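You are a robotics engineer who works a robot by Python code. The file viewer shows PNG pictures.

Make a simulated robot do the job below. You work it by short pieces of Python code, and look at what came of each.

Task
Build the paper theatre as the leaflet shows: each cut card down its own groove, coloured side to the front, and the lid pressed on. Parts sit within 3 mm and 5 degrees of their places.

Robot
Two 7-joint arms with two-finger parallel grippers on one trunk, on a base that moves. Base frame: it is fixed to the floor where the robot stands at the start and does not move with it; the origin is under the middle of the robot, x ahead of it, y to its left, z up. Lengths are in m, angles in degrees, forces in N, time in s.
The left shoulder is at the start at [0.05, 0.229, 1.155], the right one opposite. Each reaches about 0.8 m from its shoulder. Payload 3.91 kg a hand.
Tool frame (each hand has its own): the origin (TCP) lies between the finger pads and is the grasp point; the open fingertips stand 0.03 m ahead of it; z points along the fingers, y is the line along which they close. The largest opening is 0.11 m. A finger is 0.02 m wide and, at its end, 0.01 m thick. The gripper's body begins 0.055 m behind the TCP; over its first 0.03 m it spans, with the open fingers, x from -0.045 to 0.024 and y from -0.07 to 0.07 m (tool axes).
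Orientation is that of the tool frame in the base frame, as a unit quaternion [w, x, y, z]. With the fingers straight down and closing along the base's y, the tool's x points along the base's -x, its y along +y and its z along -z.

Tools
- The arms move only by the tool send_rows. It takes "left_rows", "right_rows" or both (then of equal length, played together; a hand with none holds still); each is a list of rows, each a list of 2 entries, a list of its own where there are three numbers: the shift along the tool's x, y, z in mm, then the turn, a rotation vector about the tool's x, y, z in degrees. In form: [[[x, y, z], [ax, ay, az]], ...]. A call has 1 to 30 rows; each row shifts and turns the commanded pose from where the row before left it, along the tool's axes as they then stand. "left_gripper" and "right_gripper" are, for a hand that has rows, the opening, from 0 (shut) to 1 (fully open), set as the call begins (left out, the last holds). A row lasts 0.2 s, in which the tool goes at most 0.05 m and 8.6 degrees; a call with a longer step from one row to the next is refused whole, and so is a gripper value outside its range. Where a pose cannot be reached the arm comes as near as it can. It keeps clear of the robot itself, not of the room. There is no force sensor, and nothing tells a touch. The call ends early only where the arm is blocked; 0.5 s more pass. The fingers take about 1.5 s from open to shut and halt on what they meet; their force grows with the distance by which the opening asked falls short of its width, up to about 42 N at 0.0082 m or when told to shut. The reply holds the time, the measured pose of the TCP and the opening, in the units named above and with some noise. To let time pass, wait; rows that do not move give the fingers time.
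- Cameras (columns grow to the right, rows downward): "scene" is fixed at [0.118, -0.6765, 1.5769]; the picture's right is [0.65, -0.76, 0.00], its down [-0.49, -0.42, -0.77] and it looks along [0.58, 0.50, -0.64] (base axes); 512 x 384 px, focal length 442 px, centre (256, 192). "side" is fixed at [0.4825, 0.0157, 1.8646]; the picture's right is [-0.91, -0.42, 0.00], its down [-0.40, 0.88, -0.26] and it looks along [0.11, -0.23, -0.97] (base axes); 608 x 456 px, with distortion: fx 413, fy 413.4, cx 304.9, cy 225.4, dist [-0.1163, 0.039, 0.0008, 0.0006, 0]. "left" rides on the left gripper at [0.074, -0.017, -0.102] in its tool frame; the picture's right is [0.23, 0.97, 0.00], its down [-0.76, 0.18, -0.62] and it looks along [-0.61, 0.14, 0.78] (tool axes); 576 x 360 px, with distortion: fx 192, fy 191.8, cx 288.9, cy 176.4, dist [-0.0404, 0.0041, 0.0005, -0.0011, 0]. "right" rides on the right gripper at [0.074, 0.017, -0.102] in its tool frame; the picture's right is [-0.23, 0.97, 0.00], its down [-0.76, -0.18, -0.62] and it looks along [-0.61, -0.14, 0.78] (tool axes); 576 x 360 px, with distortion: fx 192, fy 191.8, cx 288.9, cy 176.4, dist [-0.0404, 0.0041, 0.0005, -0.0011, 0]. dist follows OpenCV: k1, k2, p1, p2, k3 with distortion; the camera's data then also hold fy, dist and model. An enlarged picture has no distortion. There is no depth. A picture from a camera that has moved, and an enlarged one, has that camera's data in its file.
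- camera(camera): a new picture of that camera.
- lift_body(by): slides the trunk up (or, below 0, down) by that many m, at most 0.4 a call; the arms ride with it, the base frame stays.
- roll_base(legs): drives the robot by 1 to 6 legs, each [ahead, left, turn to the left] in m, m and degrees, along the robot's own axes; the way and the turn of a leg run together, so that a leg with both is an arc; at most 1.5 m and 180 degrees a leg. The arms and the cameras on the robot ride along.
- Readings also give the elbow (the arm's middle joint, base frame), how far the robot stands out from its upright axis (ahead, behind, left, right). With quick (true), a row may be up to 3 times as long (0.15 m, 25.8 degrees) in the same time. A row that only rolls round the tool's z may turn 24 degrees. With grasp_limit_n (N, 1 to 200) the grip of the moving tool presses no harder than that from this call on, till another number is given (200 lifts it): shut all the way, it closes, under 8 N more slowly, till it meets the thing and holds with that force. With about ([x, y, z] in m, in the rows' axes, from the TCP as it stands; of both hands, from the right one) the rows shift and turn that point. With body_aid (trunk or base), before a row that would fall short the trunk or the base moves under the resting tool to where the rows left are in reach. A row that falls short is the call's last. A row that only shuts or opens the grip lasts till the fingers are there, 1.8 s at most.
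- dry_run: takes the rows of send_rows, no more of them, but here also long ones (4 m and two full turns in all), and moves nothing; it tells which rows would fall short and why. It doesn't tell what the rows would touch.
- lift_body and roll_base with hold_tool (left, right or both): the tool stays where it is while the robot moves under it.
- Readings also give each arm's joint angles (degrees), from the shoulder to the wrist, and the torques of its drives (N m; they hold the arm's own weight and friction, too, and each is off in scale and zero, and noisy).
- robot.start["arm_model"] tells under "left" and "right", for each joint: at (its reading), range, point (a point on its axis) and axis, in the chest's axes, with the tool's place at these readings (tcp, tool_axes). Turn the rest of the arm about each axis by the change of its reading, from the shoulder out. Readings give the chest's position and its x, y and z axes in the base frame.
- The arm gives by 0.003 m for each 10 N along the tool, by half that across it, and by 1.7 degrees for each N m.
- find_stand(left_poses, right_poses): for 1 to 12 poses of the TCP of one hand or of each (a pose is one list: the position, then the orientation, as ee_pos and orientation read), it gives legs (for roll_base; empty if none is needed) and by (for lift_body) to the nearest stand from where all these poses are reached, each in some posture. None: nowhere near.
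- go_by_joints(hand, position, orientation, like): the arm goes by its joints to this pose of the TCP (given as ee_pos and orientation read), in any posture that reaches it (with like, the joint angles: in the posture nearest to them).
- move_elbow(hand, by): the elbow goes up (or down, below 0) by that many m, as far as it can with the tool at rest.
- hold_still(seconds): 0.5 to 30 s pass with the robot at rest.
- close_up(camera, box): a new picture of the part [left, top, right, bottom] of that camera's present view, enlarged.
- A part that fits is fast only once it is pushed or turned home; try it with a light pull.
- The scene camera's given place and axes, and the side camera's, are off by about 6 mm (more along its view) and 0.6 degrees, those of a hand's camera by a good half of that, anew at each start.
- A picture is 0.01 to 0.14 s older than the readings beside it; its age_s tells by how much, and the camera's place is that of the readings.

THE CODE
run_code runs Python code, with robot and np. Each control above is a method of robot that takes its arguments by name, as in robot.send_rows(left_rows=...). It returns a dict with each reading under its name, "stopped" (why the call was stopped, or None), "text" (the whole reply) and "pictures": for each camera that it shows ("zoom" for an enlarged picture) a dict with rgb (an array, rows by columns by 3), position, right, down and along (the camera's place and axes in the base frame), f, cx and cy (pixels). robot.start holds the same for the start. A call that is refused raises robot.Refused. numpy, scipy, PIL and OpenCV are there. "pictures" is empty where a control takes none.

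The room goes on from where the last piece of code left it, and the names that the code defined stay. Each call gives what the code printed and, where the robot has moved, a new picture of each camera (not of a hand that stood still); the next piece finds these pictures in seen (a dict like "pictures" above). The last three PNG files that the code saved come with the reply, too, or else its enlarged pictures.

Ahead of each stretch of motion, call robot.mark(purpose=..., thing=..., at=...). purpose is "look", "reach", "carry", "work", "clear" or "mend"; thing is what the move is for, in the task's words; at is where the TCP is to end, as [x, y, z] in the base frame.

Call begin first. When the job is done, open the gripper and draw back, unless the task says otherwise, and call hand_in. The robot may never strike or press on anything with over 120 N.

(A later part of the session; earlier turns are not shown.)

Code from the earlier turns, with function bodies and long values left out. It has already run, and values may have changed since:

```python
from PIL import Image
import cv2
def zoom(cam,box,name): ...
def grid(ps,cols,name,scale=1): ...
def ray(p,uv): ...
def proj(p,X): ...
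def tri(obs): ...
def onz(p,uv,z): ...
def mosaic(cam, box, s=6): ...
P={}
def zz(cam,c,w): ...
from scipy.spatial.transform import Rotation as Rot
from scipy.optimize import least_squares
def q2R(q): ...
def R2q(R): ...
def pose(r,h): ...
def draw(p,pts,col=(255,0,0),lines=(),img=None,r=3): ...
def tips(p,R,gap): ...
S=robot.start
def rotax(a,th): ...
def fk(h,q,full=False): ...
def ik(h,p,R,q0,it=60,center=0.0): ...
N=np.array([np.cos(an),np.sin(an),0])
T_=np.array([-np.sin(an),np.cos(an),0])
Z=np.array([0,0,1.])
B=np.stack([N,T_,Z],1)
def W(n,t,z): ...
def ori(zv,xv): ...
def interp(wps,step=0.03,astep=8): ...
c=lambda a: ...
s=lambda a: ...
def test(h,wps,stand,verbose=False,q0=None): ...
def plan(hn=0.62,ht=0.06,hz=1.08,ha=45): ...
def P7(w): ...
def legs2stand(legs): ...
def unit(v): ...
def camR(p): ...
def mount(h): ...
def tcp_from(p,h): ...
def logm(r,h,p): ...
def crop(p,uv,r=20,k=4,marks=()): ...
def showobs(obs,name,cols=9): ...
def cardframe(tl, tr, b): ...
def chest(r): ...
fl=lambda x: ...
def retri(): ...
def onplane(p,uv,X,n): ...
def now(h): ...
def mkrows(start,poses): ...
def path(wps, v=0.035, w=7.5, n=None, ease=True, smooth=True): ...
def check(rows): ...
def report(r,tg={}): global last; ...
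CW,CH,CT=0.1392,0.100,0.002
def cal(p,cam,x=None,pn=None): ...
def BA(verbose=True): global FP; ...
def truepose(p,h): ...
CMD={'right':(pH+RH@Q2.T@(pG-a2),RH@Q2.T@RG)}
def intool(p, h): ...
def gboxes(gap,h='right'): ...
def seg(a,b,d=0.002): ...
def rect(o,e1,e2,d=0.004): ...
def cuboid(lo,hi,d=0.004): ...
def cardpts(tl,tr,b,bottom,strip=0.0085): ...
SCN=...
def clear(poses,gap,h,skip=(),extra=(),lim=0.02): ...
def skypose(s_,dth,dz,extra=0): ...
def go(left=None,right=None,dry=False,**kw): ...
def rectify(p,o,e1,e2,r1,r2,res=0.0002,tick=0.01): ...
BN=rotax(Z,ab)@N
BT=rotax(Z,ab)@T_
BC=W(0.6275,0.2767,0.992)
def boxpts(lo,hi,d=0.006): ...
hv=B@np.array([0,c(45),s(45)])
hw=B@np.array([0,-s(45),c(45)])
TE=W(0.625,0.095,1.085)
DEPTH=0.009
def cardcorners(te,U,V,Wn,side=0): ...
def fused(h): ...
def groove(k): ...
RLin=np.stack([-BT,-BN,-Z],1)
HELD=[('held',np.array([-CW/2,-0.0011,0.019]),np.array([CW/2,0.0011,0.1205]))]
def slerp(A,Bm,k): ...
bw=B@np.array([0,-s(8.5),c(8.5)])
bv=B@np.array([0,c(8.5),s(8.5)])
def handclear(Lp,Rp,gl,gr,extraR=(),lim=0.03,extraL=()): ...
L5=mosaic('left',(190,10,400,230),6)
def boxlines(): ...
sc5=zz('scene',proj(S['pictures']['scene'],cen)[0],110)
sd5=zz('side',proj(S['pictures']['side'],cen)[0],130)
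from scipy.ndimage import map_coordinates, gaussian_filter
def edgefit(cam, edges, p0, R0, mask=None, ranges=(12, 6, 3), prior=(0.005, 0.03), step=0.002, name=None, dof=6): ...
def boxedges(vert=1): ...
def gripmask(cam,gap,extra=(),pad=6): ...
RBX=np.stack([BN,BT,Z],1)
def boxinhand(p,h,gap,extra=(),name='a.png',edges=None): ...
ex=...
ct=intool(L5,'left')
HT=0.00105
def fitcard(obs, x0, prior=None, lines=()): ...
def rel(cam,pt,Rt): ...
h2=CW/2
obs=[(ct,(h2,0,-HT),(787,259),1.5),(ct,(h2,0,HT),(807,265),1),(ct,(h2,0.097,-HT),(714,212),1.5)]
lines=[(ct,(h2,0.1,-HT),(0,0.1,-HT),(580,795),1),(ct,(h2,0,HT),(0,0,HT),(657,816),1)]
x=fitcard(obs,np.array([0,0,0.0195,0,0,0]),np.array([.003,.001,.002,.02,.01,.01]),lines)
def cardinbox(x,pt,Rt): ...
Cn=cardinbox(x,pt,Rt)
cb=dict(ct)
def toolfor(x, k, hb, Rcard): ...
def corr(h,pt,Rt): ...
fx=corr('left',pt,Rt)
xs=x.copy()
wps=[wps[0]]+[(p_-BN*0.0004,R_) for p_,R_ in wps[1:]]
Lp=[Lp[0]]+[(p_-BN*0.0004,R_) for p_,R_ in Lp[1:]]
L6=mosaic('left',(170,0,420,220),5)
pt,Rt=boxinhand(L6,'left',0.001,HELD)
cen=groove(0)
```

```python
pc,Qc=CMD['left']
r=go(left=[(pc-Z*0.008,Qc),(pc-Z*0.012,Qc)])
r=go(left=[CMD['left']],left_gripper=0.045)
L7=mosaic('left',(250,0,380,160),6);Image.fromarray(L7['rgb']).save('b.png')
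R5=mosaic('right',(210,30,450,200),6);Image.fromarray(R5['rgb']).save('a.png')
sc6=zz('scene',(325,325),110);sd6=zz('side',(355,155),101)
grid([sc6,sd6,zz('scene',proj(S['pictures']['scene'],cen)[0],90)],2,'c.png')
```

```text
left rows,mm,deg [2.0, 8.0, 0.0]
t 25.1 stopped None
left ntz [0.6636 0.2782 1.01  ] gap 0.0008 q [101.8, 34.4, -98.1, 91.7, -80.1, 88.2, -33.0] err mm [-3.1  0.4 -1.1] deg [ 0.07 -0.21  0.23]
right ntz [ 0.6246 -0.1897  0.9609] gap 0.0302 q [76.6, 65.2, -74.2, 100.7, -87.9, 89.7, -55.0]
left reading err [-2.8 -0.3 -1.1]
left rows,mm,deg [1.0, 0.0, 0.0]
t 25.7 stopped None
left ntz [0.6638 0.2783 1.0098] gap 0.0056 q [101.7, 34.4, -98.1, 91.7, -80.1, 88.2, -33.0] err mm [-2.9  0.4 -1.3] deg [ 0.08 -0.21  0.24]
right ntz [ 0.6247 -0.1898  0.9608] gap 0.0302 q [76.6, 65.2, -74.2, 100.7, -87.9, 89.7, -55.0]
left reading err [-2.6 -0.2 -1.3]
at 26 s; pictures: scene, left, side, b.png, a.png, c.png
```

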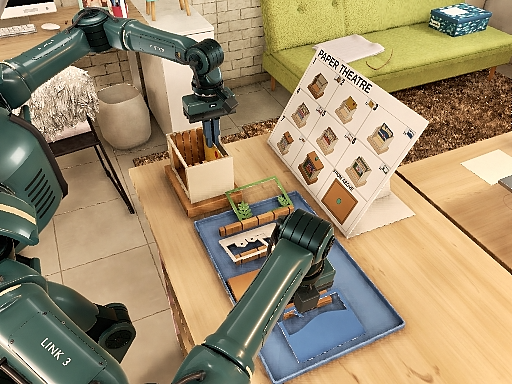

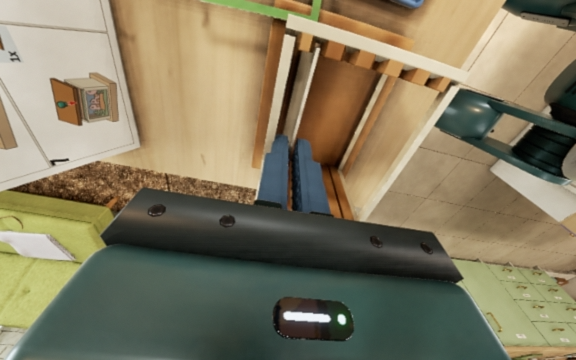

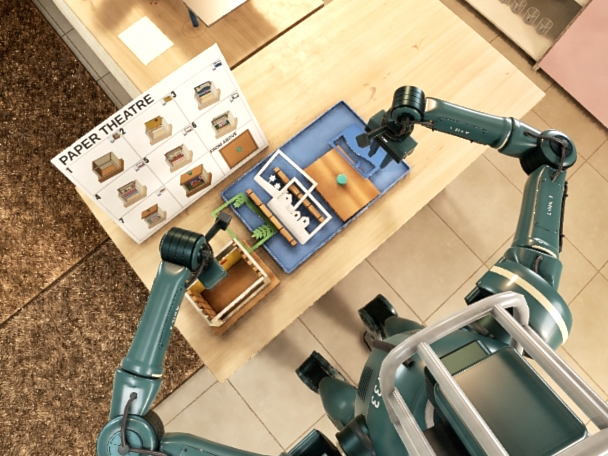

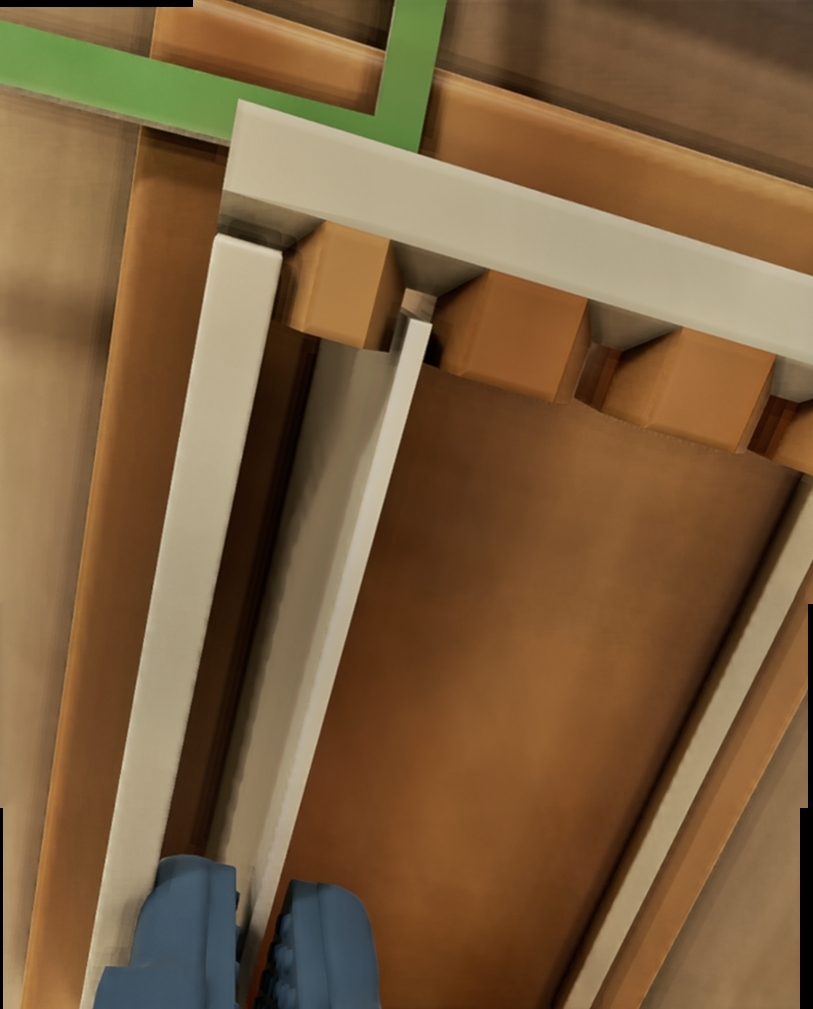

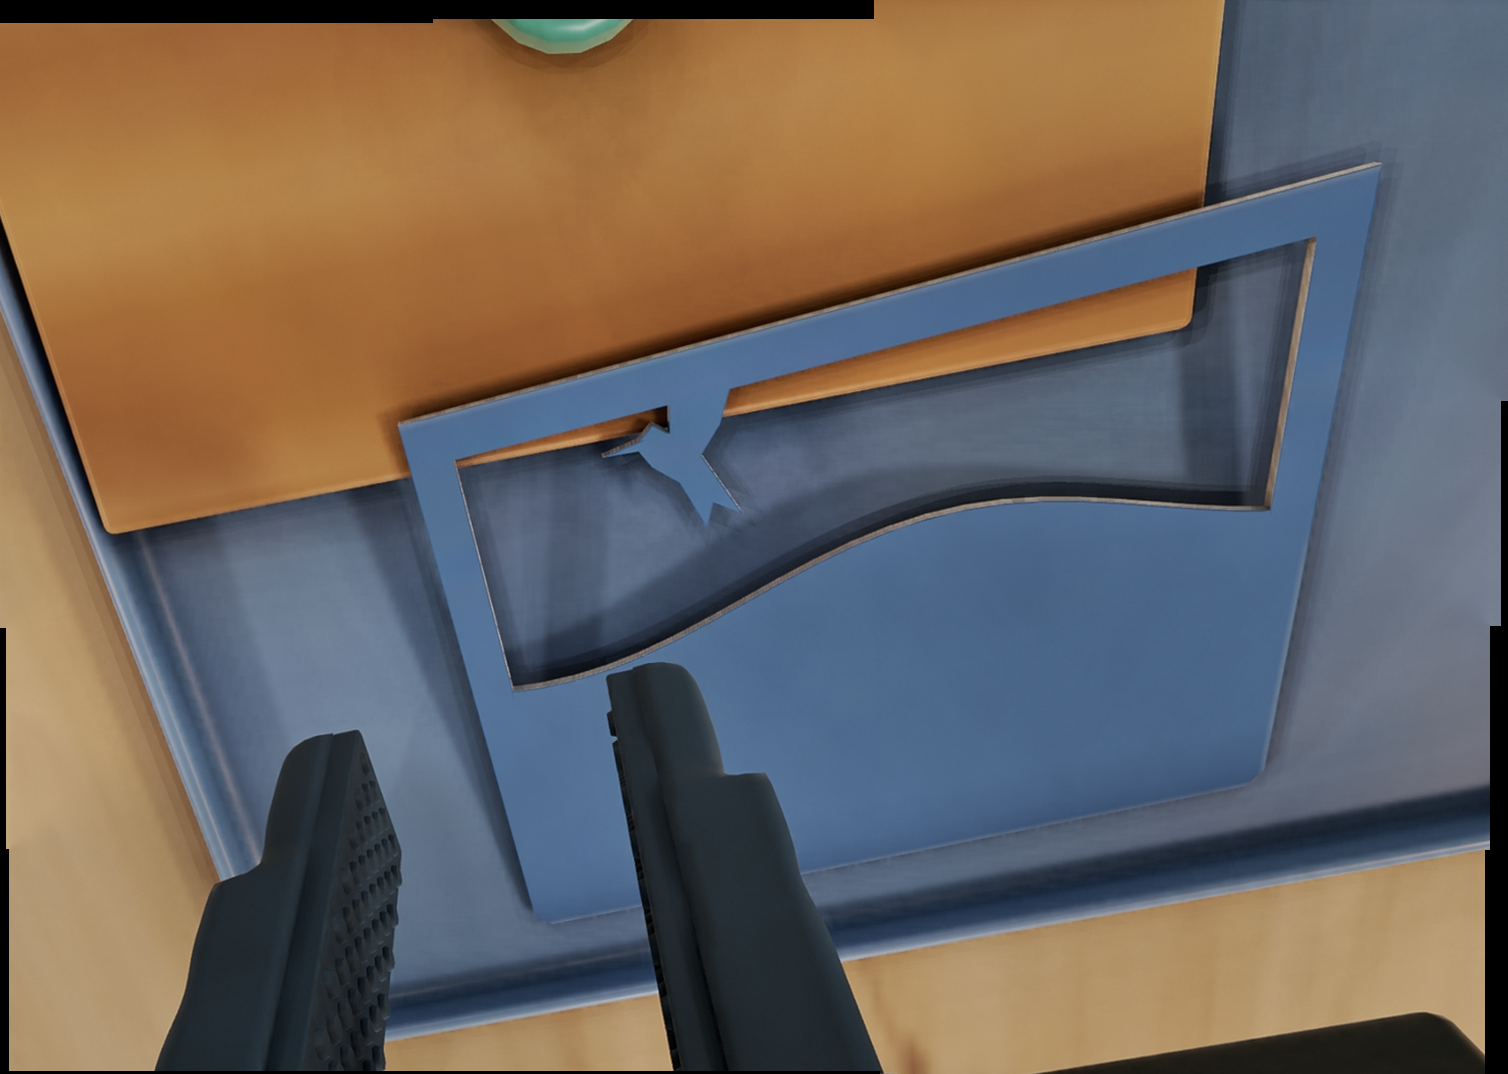

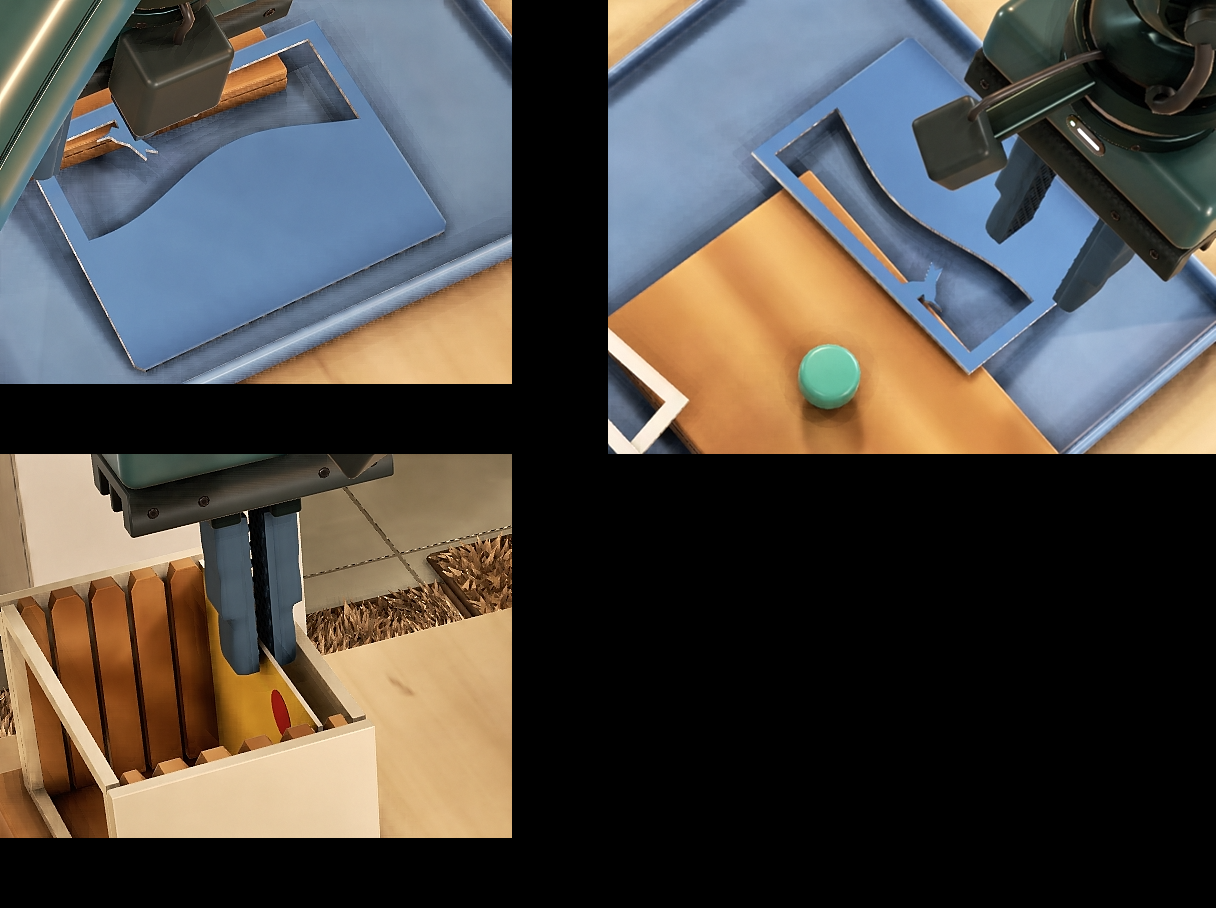

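```python
cR=cal(R5,'right');cS=cal(sc6,'scene');cD=cal(sd6,'side')
Rb0=np.stack([N,bw,-bv],1)
obs=[(cR,(-h2,0,HT),(399,427),1.5),(cR,(h2,0,HT),(1381,166),1.5),(cR,(h2,.097,HT),(1265,768),2),(cR,(h2-.003,.1,HT),(1250,783),2),(cR,(-h2,.097,HT),(533,912),2.5)]
x0=np.r_[W(0.69,-0.149,0.88),Rot.from_matrix(Rb0).as_rotvec()]
xb=fitcard(obs,x0);Rb=Rot.from_rotvec(xb[3:]).as_matrix();print(B.T@xb[:3],(B.T@Rb).round(3))
obs2=[(cS,(h2,0,HT),(313,21),1),(cS,(h2,.097,HT),(444,219),1),(cS,(-h2,.097,HT),(134,363),1),(cD,(h2,0,HT),(143,153),1),(cD,(-h2,0,HT),(364,373),1)]
xb2=fitcard(obs2,x0);Rb2=Rot.from_rotvec(xb2[3:]).as_matrix();print(B.T@xb2[:3],(B.T@Rb2).round(3))
for uv in [(455,462),(513,691),(1316,238),(603,457),(680,655)]:
    print(uv,((onplane(cR,uv,xb[:3]+Rb[:,1]*HT,Rb[:,1])-xb[:3])@Rb*1000).round(1))
```

```text
card [ 562.4 -419.9  879.5] [ 96.7  -20.97 -16.99] sd [0.2 0.2 0.5] [0.27 0.35 0.47] res [ 0.2  0.2  0.1 -0.9  0.5  0.3 -1.8  1.2  1.3 -0.3]
[ 0.6864 -0.1465  0.8795] [[ 1.    -0.011  0.017]
 [ 0.015 -0.147 -0.989]
 [ 0.013  0.989 -0.147]]
card [ 562.6 -419.9  881. ] [ 95.82 -19.59 -18.57] sd [0.3 0.2 0.5] [0.54 0.27 0.26] res [-1.2 -1.3  1.5  1.3  0.3 -0.4  1.2  0.6 -0.9  0.2]
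[ 0.6866 -0.1464  0.881 ] [[ 1.     0.017  0.012]
 [ 0.014 -0.125 -0.992]
 [-0.015  0.992 -0.125]]
(455, 462) [-62.6   1.1   7.1]
(513, 691) [-62.8   1.1  47.7]
(1316, 238) [62.7  1.1  7.1]
(603, 457) [-39.9   1.1  12. ]
(680, 655) [-33.   1.  48.]
at 26 s; pictures: none, as the robot has not moved
```

```python
Rb=slerp(Rb,Rb2,0.5);tb=xb[:3]+Z*0.0004
RB=np.stack([-Rb[:,2],Rb[:,0],-Rb[:,1]],1);print(np.linalg.det(RB))
gp=tb+Rb@np.array([-0.0661,0,0.028]);pB=gp-RB[:,2]*0.024
SCN['blue']=cardpts(tb+Rb@np.array([-h2,HT,0]),tb+Rb@np.array([h2,HT,0]),tb+Rb@np.array([h2,HT,0.1]),0.053,0.007)
fxR=corr('right',*now('right'))
tw=path([now('right'),(pB-RB[:,2]*0.022,RB),(pB,RB)],v=0.016)
clear(tw,0.02,'right')
Rp=[fxR(x_) for x_ in tw]
pc,Qc=CMD['left']
Lp=path([CMD['left'],(pc+Z*0.04,Qc)],n=len(Rp))
robot.mark(purpose='reach',thing='blue hill card',at=fl(pB))
r=go(left=Lp,right=Rp,right_gripper=0.18,grasp_limit_n=200)
R6=mosaic('right',(220,40,400,200),6);Image.fromarray(R6['rgb']).save('a.png')
L8=mosaic('left',(190,0,420,220),5)
def boxinhand(p,h,gap,extra=(),name='a.png',edges=None,pr=0.004):
    ct=intool(p,h);a,R=tcp_from(p,h)
    pb,Rb=edgefit(ct,edges or boxedges(),R.T@(BC-a),R.T@RBX,gripmask(ct,gap,extra),name=name,prior=(0.005,pr))
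    Rt=RBX@Rb.T;pt=BC-Rt@pb
    print('tool (by box) - cmd: mm',(B.T@(pt-CMD[h][0])*1000).round(1),'deg',np.degrees(B.T@Rot.from_matrix(Rt@CMD[h][1].T).as_rotvec()).round(2))
    return pt,Rt
pt,Rt=boxinhand(L8,'left',0.0056,name='b.png')
```

```text
0.9999999999999996
finger+1-floor: 4.9mm@5; finger-1-floor: 4.9mm@5; finger+1-blue: 6.5mm@4; finger-1-blue: 6.5mm@5; finger+1-lid: 8.3mm@4; finger+1-table: 8.3mm@5; finger-1-table: 8.4mm@5; finger-1-lid: 10.2mm@4
left rows,mm,deg [6.0, 8.8, 0.0]
right rows,mm,deg [6.0, 13.7, 0.3]
t 27.4 stopped None
left ntz [0.6648 0.2759 1.0508] gap 0.0056 q [105.8, 33.5, -97.0, 89.8, -76.6, 91.8, -33.7] err mm [-1.9 -2.  -0.3] deg [-0.   -0.17  0.22]
right ntz [ 0.6205 -0.1786  0.9004] gap 0.0201 q [70.4, 63.9, -77.0, 101.3, -92.7, 82.5, -54.2] err mm [-0.5  0.6 -0.8] deg [ 0.2   0.04 -0.02]
left reading err [-1.2 -1.3  0.1]
right reading err [ 0.3  0.8 -1.2]
edgefit n 315 med 0.25 per edge [0.6, -1.0, 0.0, -0.0, None, -0.6, -0.4, 0.3]
tool (by box) - cmd: mm [-4.7 -1.8  2. ] deg [-0.07 -1.42 -0.  ]
at 27 s; pictures: scene, right, left, side, a.png, b.png
```

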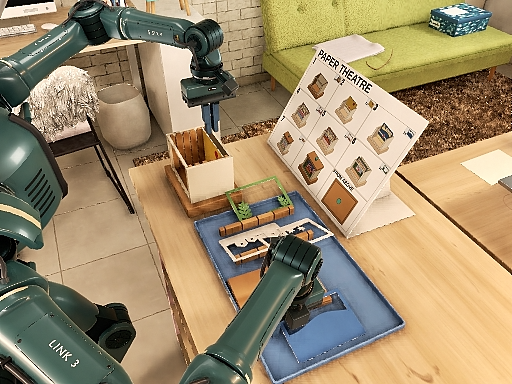

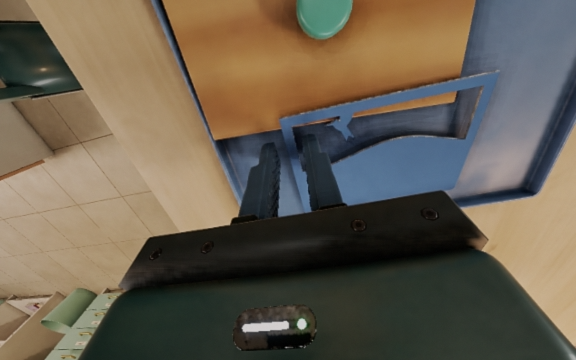

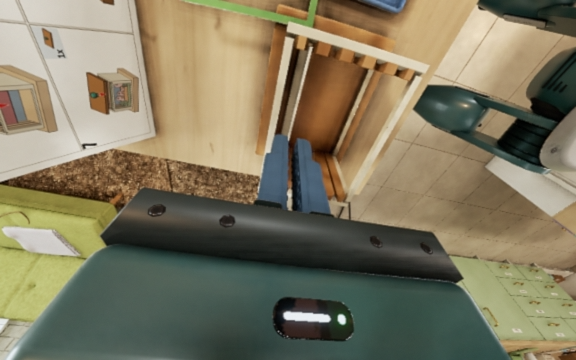

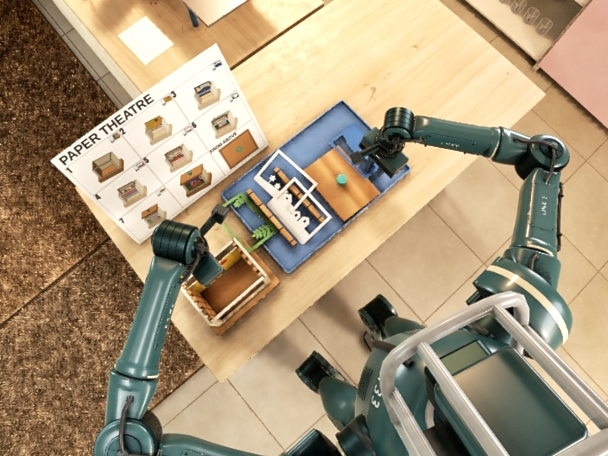

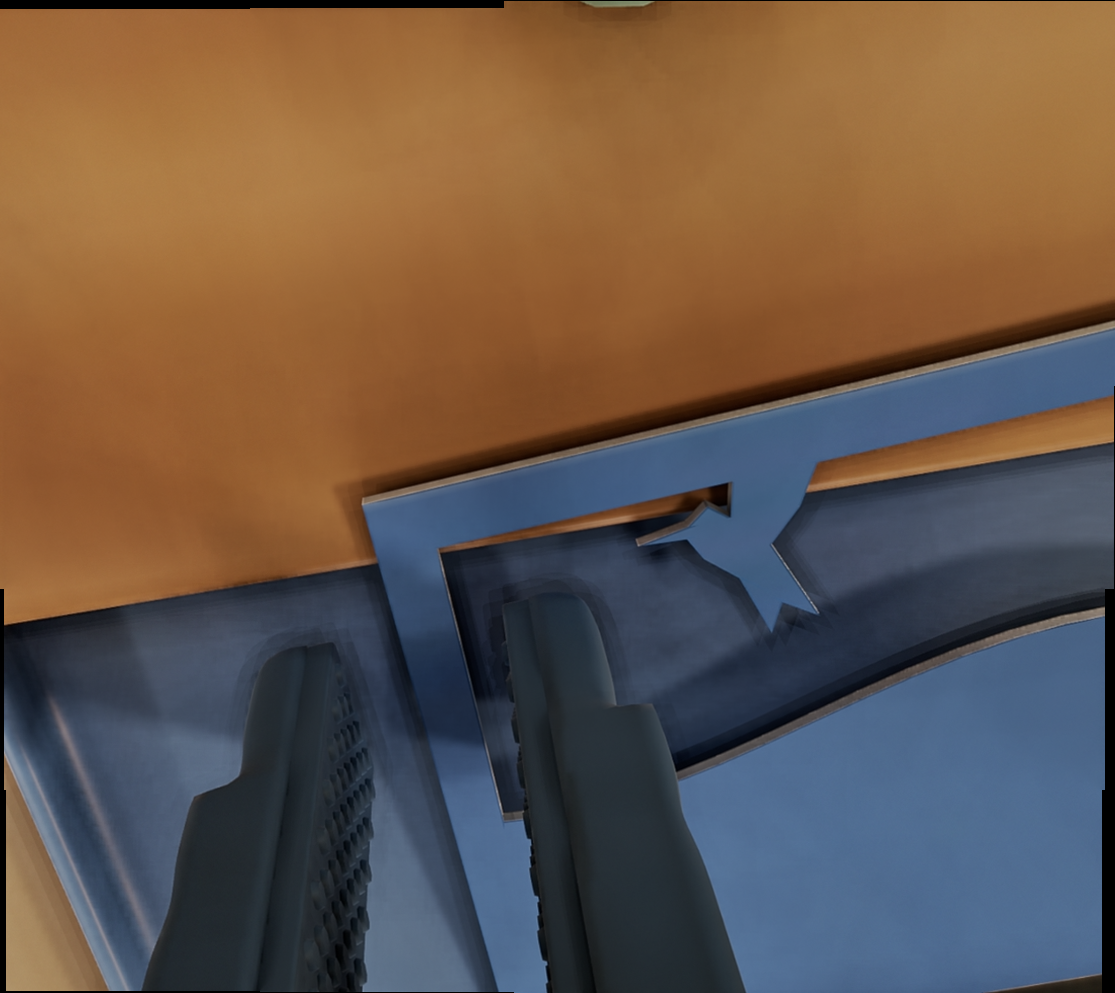

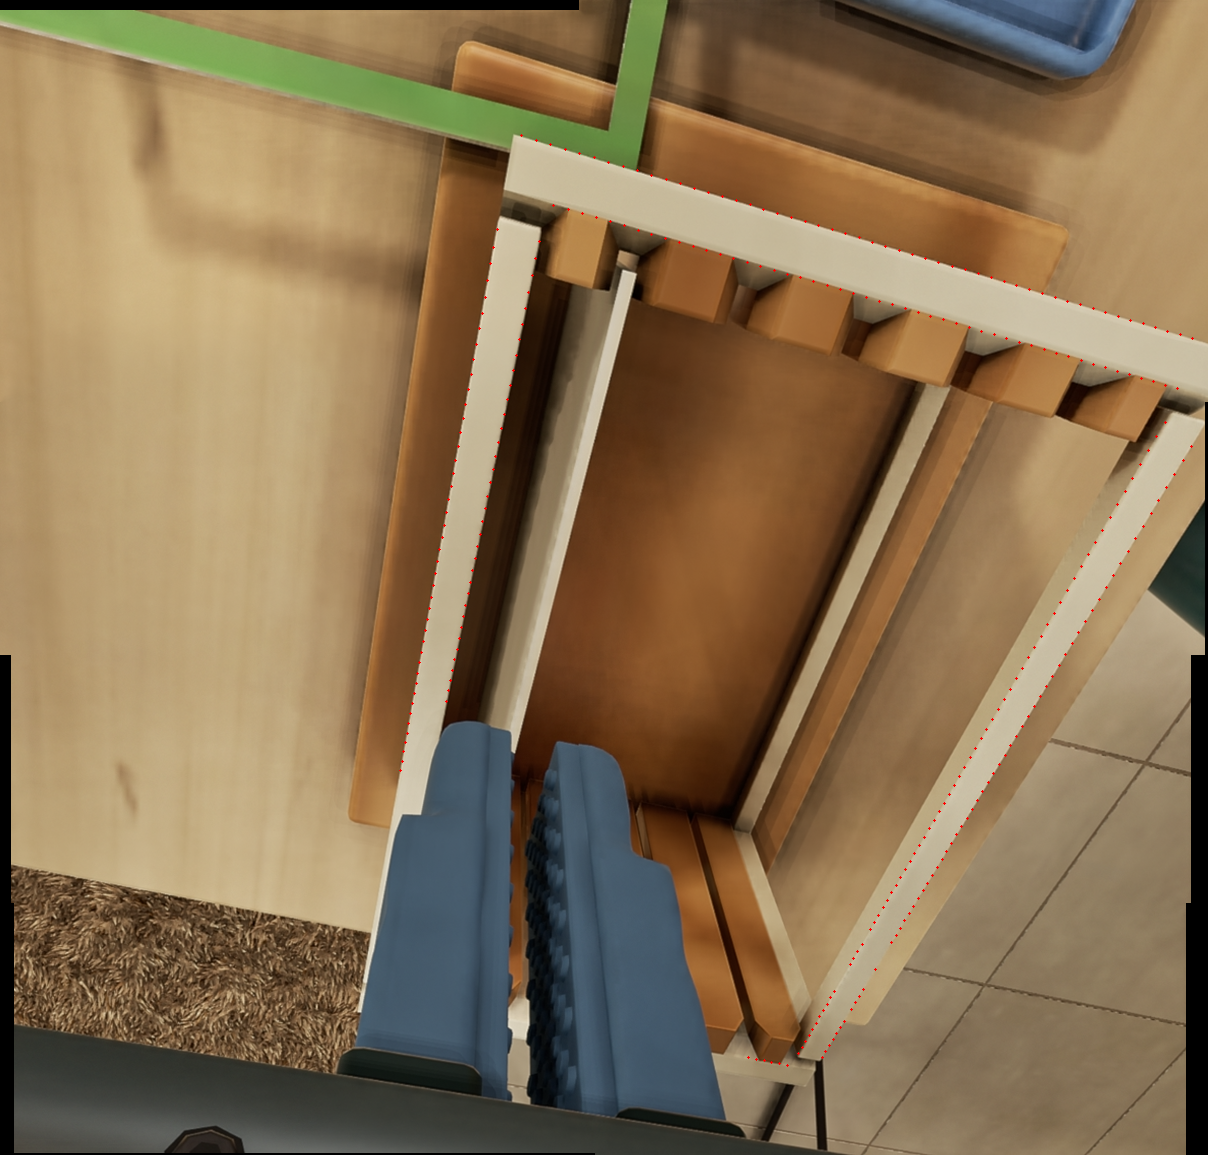

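```python
r=go(right=[CMD['right']],right_gripper=0.0)
pr,Qr=CMD['right']
bluebox=[('card',np.array([-0.072,-0.0035,0.023]),np.array([0.028,0.1357,0.025]))]
RRh=np.stack([hv,N,-hw],1);pRh=TE-RRh@np.array([0.028,0.0661,0.024])
RLh=np.stack([N,np.cross(-hv,N),-hv],1);pLpre=TE+hv*(0.03-DEPTH+0.032)
Rp=path([CMD['right'],(pr+Z*0.04+T_*0.003,Qr),(pRh,RRh)],v=0.03)
pc,Qc=CMD['left']
Lp=path([CMD['left'],(pc+Z*0.035-T_*0.03,slerp(Qc,RLh,0.25)),(pLpre,RLh)],n=len(Rp))
clear(Rp,0.006,'right',extra=bluebox,skip=('blue',));clear(Lp,0.02,'left');handclear(Lp,Rp,0.02,0.006,bluebox)
print(check(mkrows(CMD['left'],Lp)),check(mkrows(CMD['right'],Rp)))
print(robot.dry_run(left_rows=mkrows(CMD['left'],Lp),right_rows=mkrows(CMD['right'],Rp))['text'])
grid([zz('right',(330,140),300),zz('scene',(325,325),110)],2,'a.png')
```

```text
right rows,mm,deg [1.0, 0.0, 0.0]
t 28.1 stopped None
left ntz [0.6663 0.2764 1.0501] gap 0.0056 q [105.8, 33.6, -97.0, 89.7, -76.6, 91.8, -33.9]
right ntz [ 0.6205 -0.1786  0.9003] gap 0.0056 q [70.4, 63.9, -77.0, 101.3, -92.7, 82.5, -54.2] err mm [-0.5  0.6 -0.9] deg [ 0.2   0.06 -0.03]
right reading err [ 0.4  0.9 -1.2]
card-rim: 13.5mm@0; finger+1-lid: 14.3mm@0; finger-1-lid: 14.9mm@0; card-lid: 16.4mm@0; card-floor: 18.9mm@0

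hands: Lfinger-1-Rcard: 24.7mm@12; Lfinger+1-Rcard: 24.7mm@12
(13, np.float64(17.0), np.float64(8.4)) (13, np.float64(38.5), np.float64(3.7))
every row is in reach
at 28 s; pictures: scene, right, side, a.png
```

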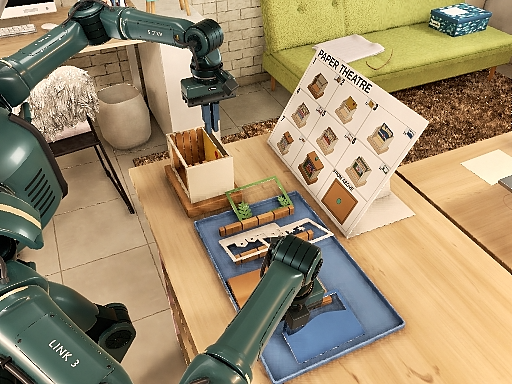

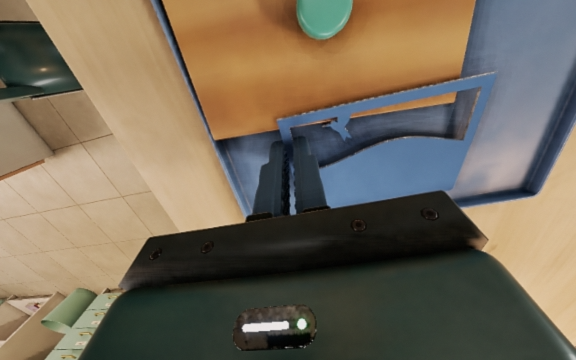

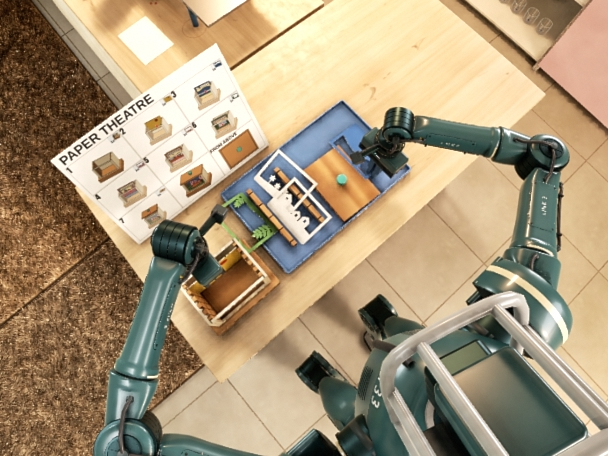

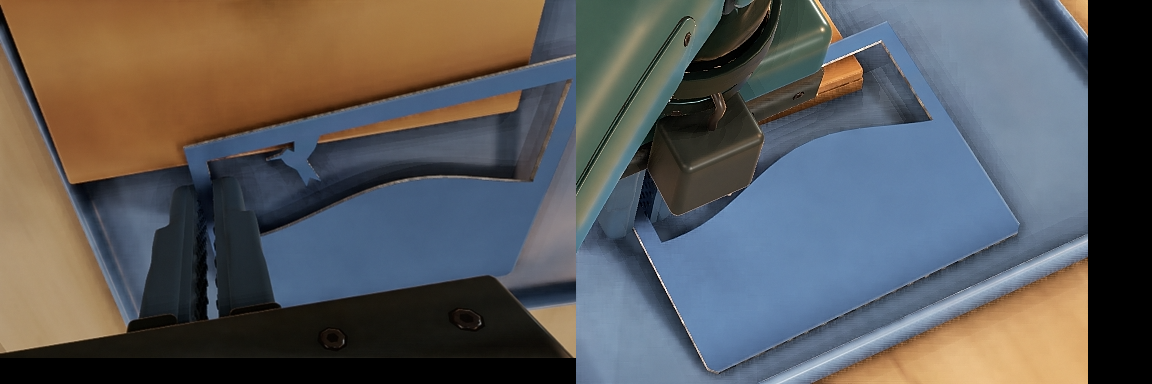

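```python
robot.mark(purpose='carry',thing='blue hill card',at=fl(pRh))
Ra=zz('right',(380,130),260)
r=go(right=[(pr+Z*0.008,Qr),(pr+Z*0.025+T_*0.002,Qr),(pr+Z*0.04+T_*0.005,Qr)])
Rb_=zz('right',(380,130),260)
grid([Ra,Rb_],2,'a.png')
```

```text
right rows,mm,deg [3.0, 17.1, 0.0]
t 29.1 stopped None
left ntz [0.6662 0.2764 1.05  ] gap 0.0056 q [105.8, 33.6, -97.0, 89.7, -76.6, 91.8, -33.9]
right ntz [ 0.6204 -0.172   0.9444] gap 0.0056 q [74.3, 63.7, -74.4, 102.8, -90.0, 88.1, -52.3] err mm [-0.6  2.3  3.2] deg [ 0.16  0.   -0.09]
right reading err [0.5 1.9 2.1]
at 29 s; pictures: scene, right, side, a.png
```

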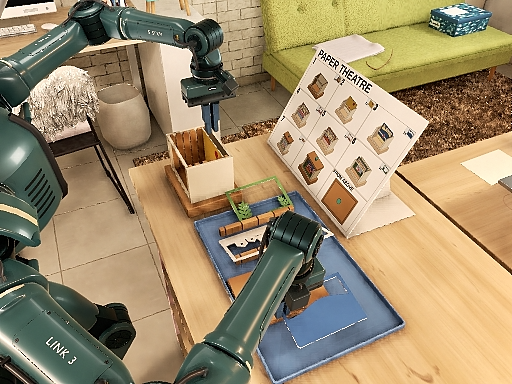

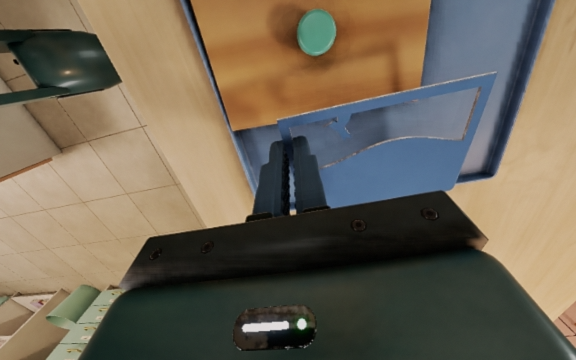

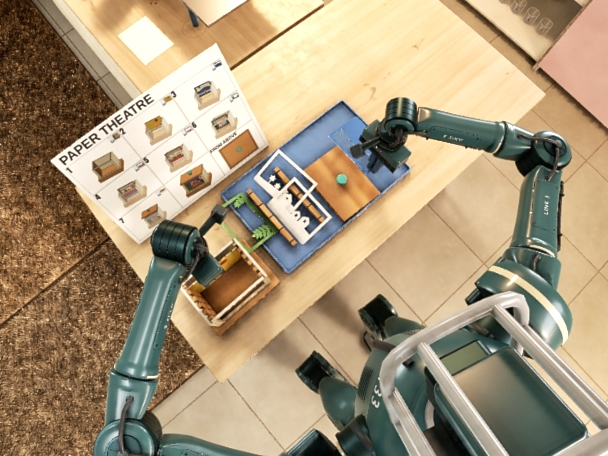

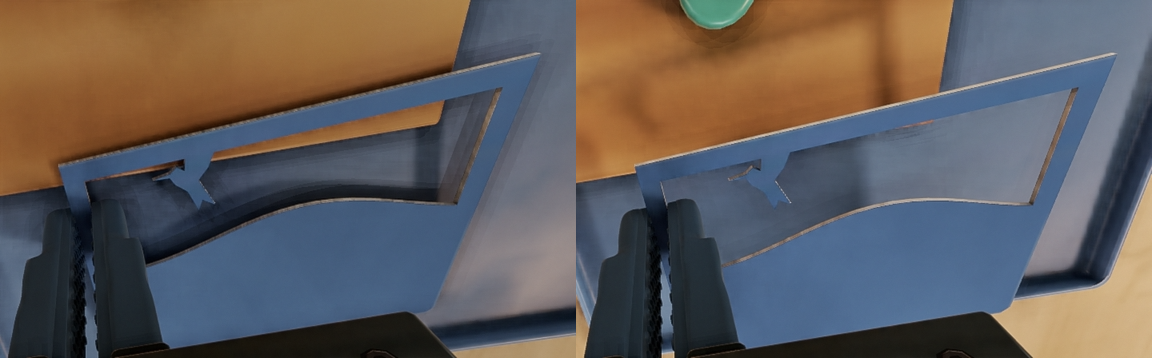

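```python
pr,Qr=CMD['right'];pc,Qc=CMD['left']
Lp=path([CMD['left'],(pc+Z*0.035-T_*0.03,slerp(Qc,RLh,0.25)),(pLpre,RLh)],w=8.2)
Rp=path([CMD['right'],(pr+Z*0.04+T_*0.04,slerp(Qr,RRh,0.25)),(pRh,RRh)],n=len(Lp))
clear(Rp,0.006,'right',extra=bluebox,skip=('blue',));handclear(Lp,Rp,0.02,0.006,bluebox)
del SCN['blue']
r=go(left=Lp,right=Rp,left_gripper=0.18)
L9=mosaic('left',(230,30,350,230),6)
aR,QR=fused('right');aL,QL=fused('left')
te=aR+QR@np.array([0.028,0.0661,0.024])
cc=cardcorners(te,QR[:,1],QR[:,0],-QR[:,2]);print(((cc-aL)@QL*1000).round(1));ct=intool(L9,'left');print(proj(ct,(cc-aL)@QL))
Image.fromarray(draw(ct,(cc-aL)@QL)).save('a.png')
```

```text
hands: Lfinger-1-Rcard: 24.7mm@13; Lfinger+1-Rcard: 24.7mm@13
left rows,mm,deg [14.0, 15.7, 7.8]
right rows,mm,deg [14.0, 24.2, 3.7]
t 32.4 stopped None
left ntz [0.6252 0.1327 1.1234] gap 0.0195 q [106.3, 35.9, -92.9, 99.0, -52.9, 55.2, 56.5] err mm [0.2 0.2 1. ] deg [0.09 0.08 0.07]
right ntz [0.5567 0.0584 1.0836] gap 0.0056 q [76.5, 50.9, -61.9, 119.6, -71.6, 67.8, -23.4] err mm [-2.2  0.1  1.4] deg [-0.2  -0.09  0.13]
left reading err [-0.6  0.2  0.5]
right reading err [-1.  -1.2  1.2]
[[-71.1   0.8  53.1]
 [ 68.1   1.   53. ]
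 [ 68.2   1.5 153. ]
 [-71.    1.3 153.1]]
[[ 284.3804 1001.3805]
 [ 516.1432  110.1028]
 [ 461.5975   67.2431]
 [ 308.123   730.4807]]
at 32 s; pictures: scene, right, left, side, a.png
```

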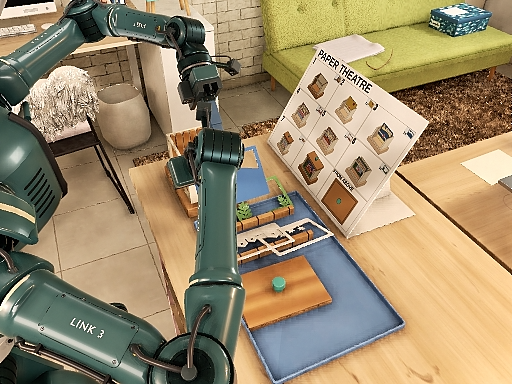

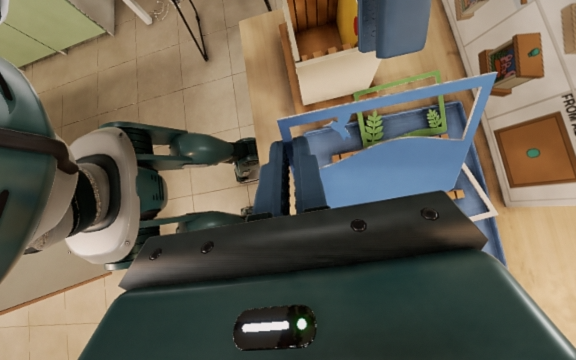

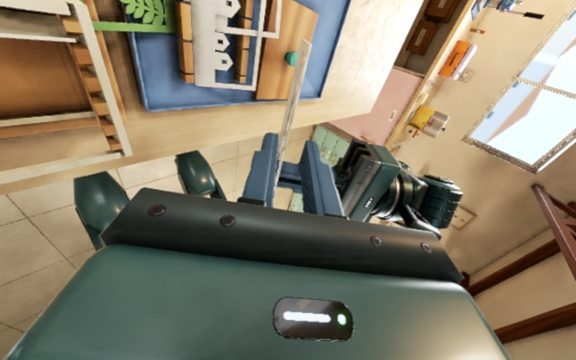

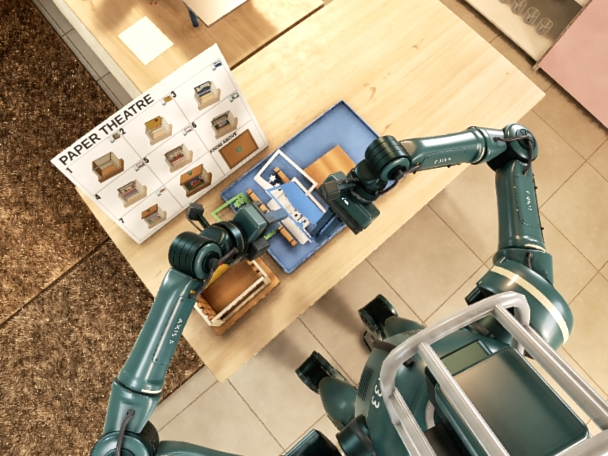

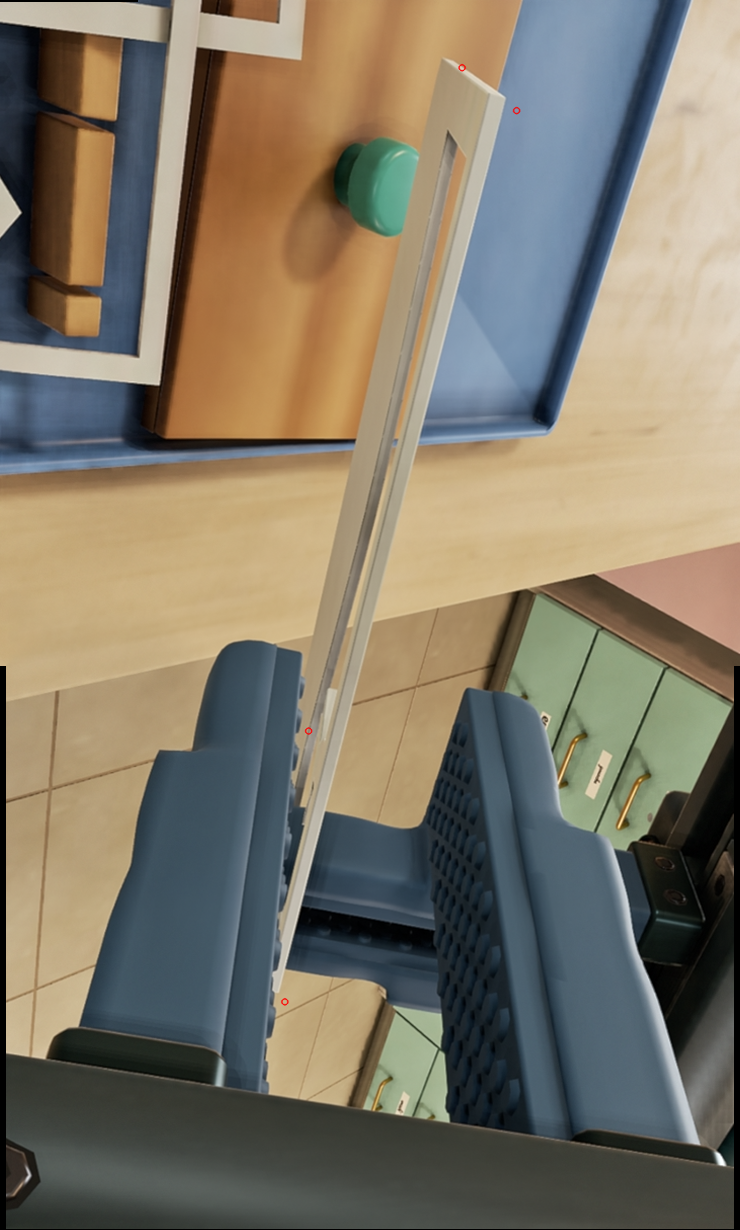

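```python
obs=[(ct,(h2,0,-HT),(490,95),1.5),(ct,(h2,0,HT),(505,98),1),(ct,(h2,0.097,-HT),(444,59),1.5),(ct,(-h2,0,HT),(279,993),2)]
x=fitcard(obs,np.array([-0.0015,0.001,0.053,0,0,0]),np.array([.002,.003,.002,.02,.02,.02]),[(ct,(h2,0.1,-HT),(0,0.1,-HT),(307,660),1.5)])
pc,Qc=CMD['left']
Qn=Qc@Rot.from_rotvec(x[3:]).as_matrix();pn_=pc+Qc@x[:3]-Qn[:,2]*(0.03-0.008)
Lp=[(pn_-Qn[:,2]*d_,Qn) for d_ in(0.023,0.012,0.004,0.001,0)]
robot.mark(purpose='reach',thing='blue hill card',at=fl(pn_))
r=go(left=Lp)
r=go(left=[CMD['left']],left_gripper=0.0)
grid([zz('right',(400,100),200),zz('left',(300,100),200)],2,'a.png')
```

```text
card [-0.8 -1.5 54.4] [-0.14 -0.07  0.15] sd [0.1 0.2 0.6] [0.14 0.13 0.13] res [-1.3 -1.   1.1  0.7 -0.5 -0.1 -0.5 -0.   0.7  0.3 -0.8  0.7 -0.1 -0.1  0.1]
left rows,mm,deg [5.0, 11.0, 0.2]
t 33.8 stopped None
left ntz [0.6252 0.109  1.0978] gap 0.0195 q [104.4, 32.7, -94.5, 98.9, -55.6, 51.4, 57.9] err mm [ 1.  -1.6 -0.7] deg [ 0.18 -0.04  0.17]
right ntz [0.5566 0.0586 1.0835] gap 0.0056 q [76.6, 50.8, -61.9, 119.6, -71.6, 67.8, -23.3]
left reading err [0.2 0.3 0.9]
left rows,mm,deg [1.0, 0.0, 0.0]
t 34.6 stopped None
left ntz [0.6252 0.109  1.0976] gap 0.0006 q [104.4, 32.7, -94.5, 99.0, -55.6, 51.3, 57.9] err mm [ 1.  -1.6 -0.9] deg [ 0.18 -0.05  0.16]
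right ntz [0.5566 0.0585 1.0836] gap 0.0056 q [76.6, 50.9, -61.9, 119.6, -71.6, 67.8, -23.4]
left reading err [0.2 0.2 0.7]
at 35 s; pictures: scene, left, side, a.png
```

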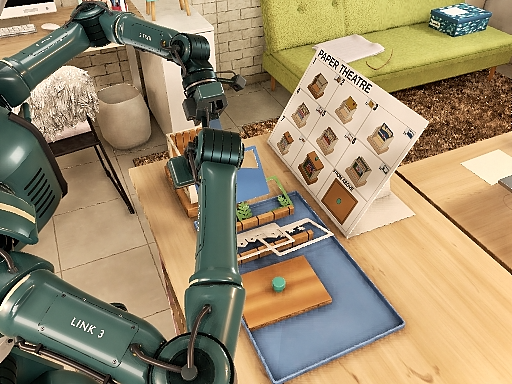

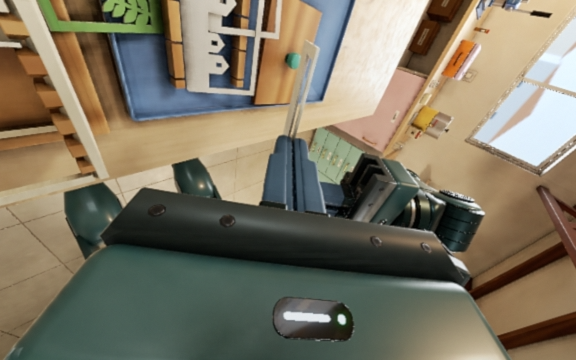

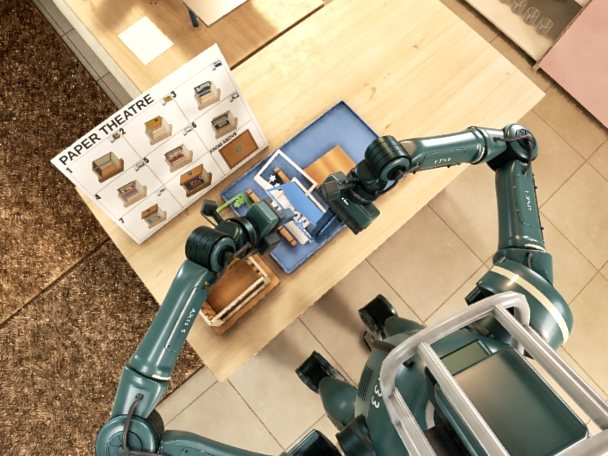

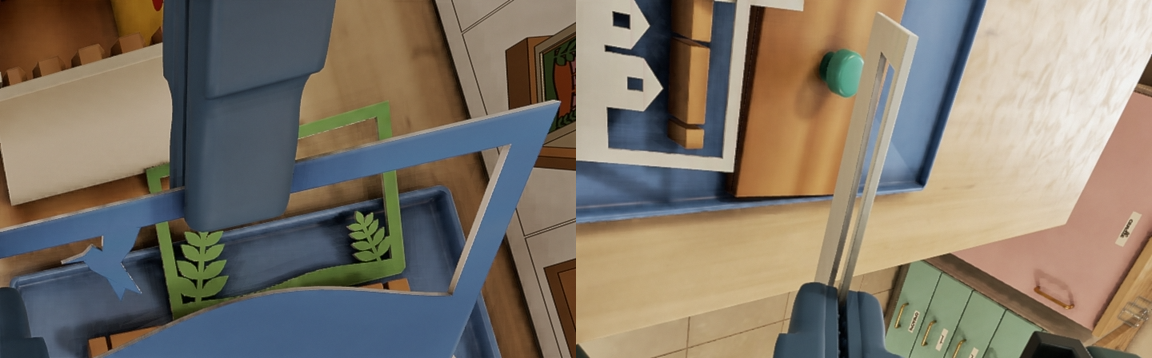

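```python
HELD=[('held',np.array([-CW/2,-0.0011,0.021]),np.array([CW/2,0.0011,0.122]))]
pLover=groove(1)+Z*(0.122+0.010)+BN*0.0015
pc,Qc=CMD['left']
Lp=path([CMD['left'],(W(0.63,0.175,1.14),slerp(Qc,RLin,0.45)),(pLover+Z*0.012,slerp(Qc,RLin,0.93)),(pLover,RLin)],v=0.03,w=8.2)
pr,Qr=CMD['right'];pret=pr-Qr[:,2]*0.028
def pinchpose(edge,U,pitch,sgn,xsign,depth,up):
    # edge: point on the top edge (mid thickness); U: horizontal direction of that edge (about +N); sgn: +1 fingers point to +T
    U=unit(U);Hh=unit(np.cross(Z,U))*sgn;Zt=Hh*c(pitch)-np.cross(U,Hh)*sgn*s(pitch);Xt=U*xsign;Yt=np.cross(Zt,Xt)
    upv=Yt*np.sign(Yt[2])
    return edge-Zt*(0.03-depth)+upv*up,np.stack([Xt,Yt,Zt],1)
hU=unit(P['h_t2']-P['h_t1']);hE=(P['h_t1']+P['h_t2'])/2-hU*0.007-Z*0.001
pHg,RHg=pinchpose(hE,hU,45,1,-1,0.012,0.0016);print(B.T@pHg,(B.T@RHg).round(2))
pHpre=pHg-RHg[:,2]*0.04
Rp=path([(pret,Qr),(W(0.61,-0.035,1.04),slerp(Qr,RHg,0.5)),(pHpre,RHg)],n=len(Lp))
clear(Lp,0.001,'left',extra=HELD);clear(Rp+[(pHg,RHg)],0.014,'right');handclear(Lp,Rp,0.001,0.016,extraL=HELD)
print(check(mkrows(CMD['left'],Lp)),check(mkrows((pret,Qr),Rp)))
print(robot.dry_run(left_rows=mkrows(CMD['left'],[CMD['left']]+Lp+[Lp[-1]]),right_rows=mkrows(CMD['right'],[(pret,Qr)]+Rp+[(pHg,RHg)]))['text'])
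```

```text
[ 0.6584 -0.0245  0.9106] [[-1.   -0.   -0.01]
 [-0.    0.71  0.71]
 [ 0.    0.71 -0.71]]
held-box: 9.0mm@13
finger+1-houses: 4.0mm@14; finger-1-houses: 4.3mm@14; finger+1-bar2: 7.9mm@14; finger-1-bar2: 8.9mm@14; body-knob: 9.4mm@14; finger+1-flowers: 9.6mm@14; finger-1-lid: 10.2mm@14; finger-1-flowers: 10.7mm@14; finger-1-floor: 13.2mm@14; finger-1-table: 16.6mm@14
hands: Lheld-Rfinger+1: 29.2mm@0
(14, np.float64(22.9), np.float64(7.8)) (14, np.float64(19.6), np.float64(7.2))
every row is in reach
at 35 s; pictures: scene, side
```

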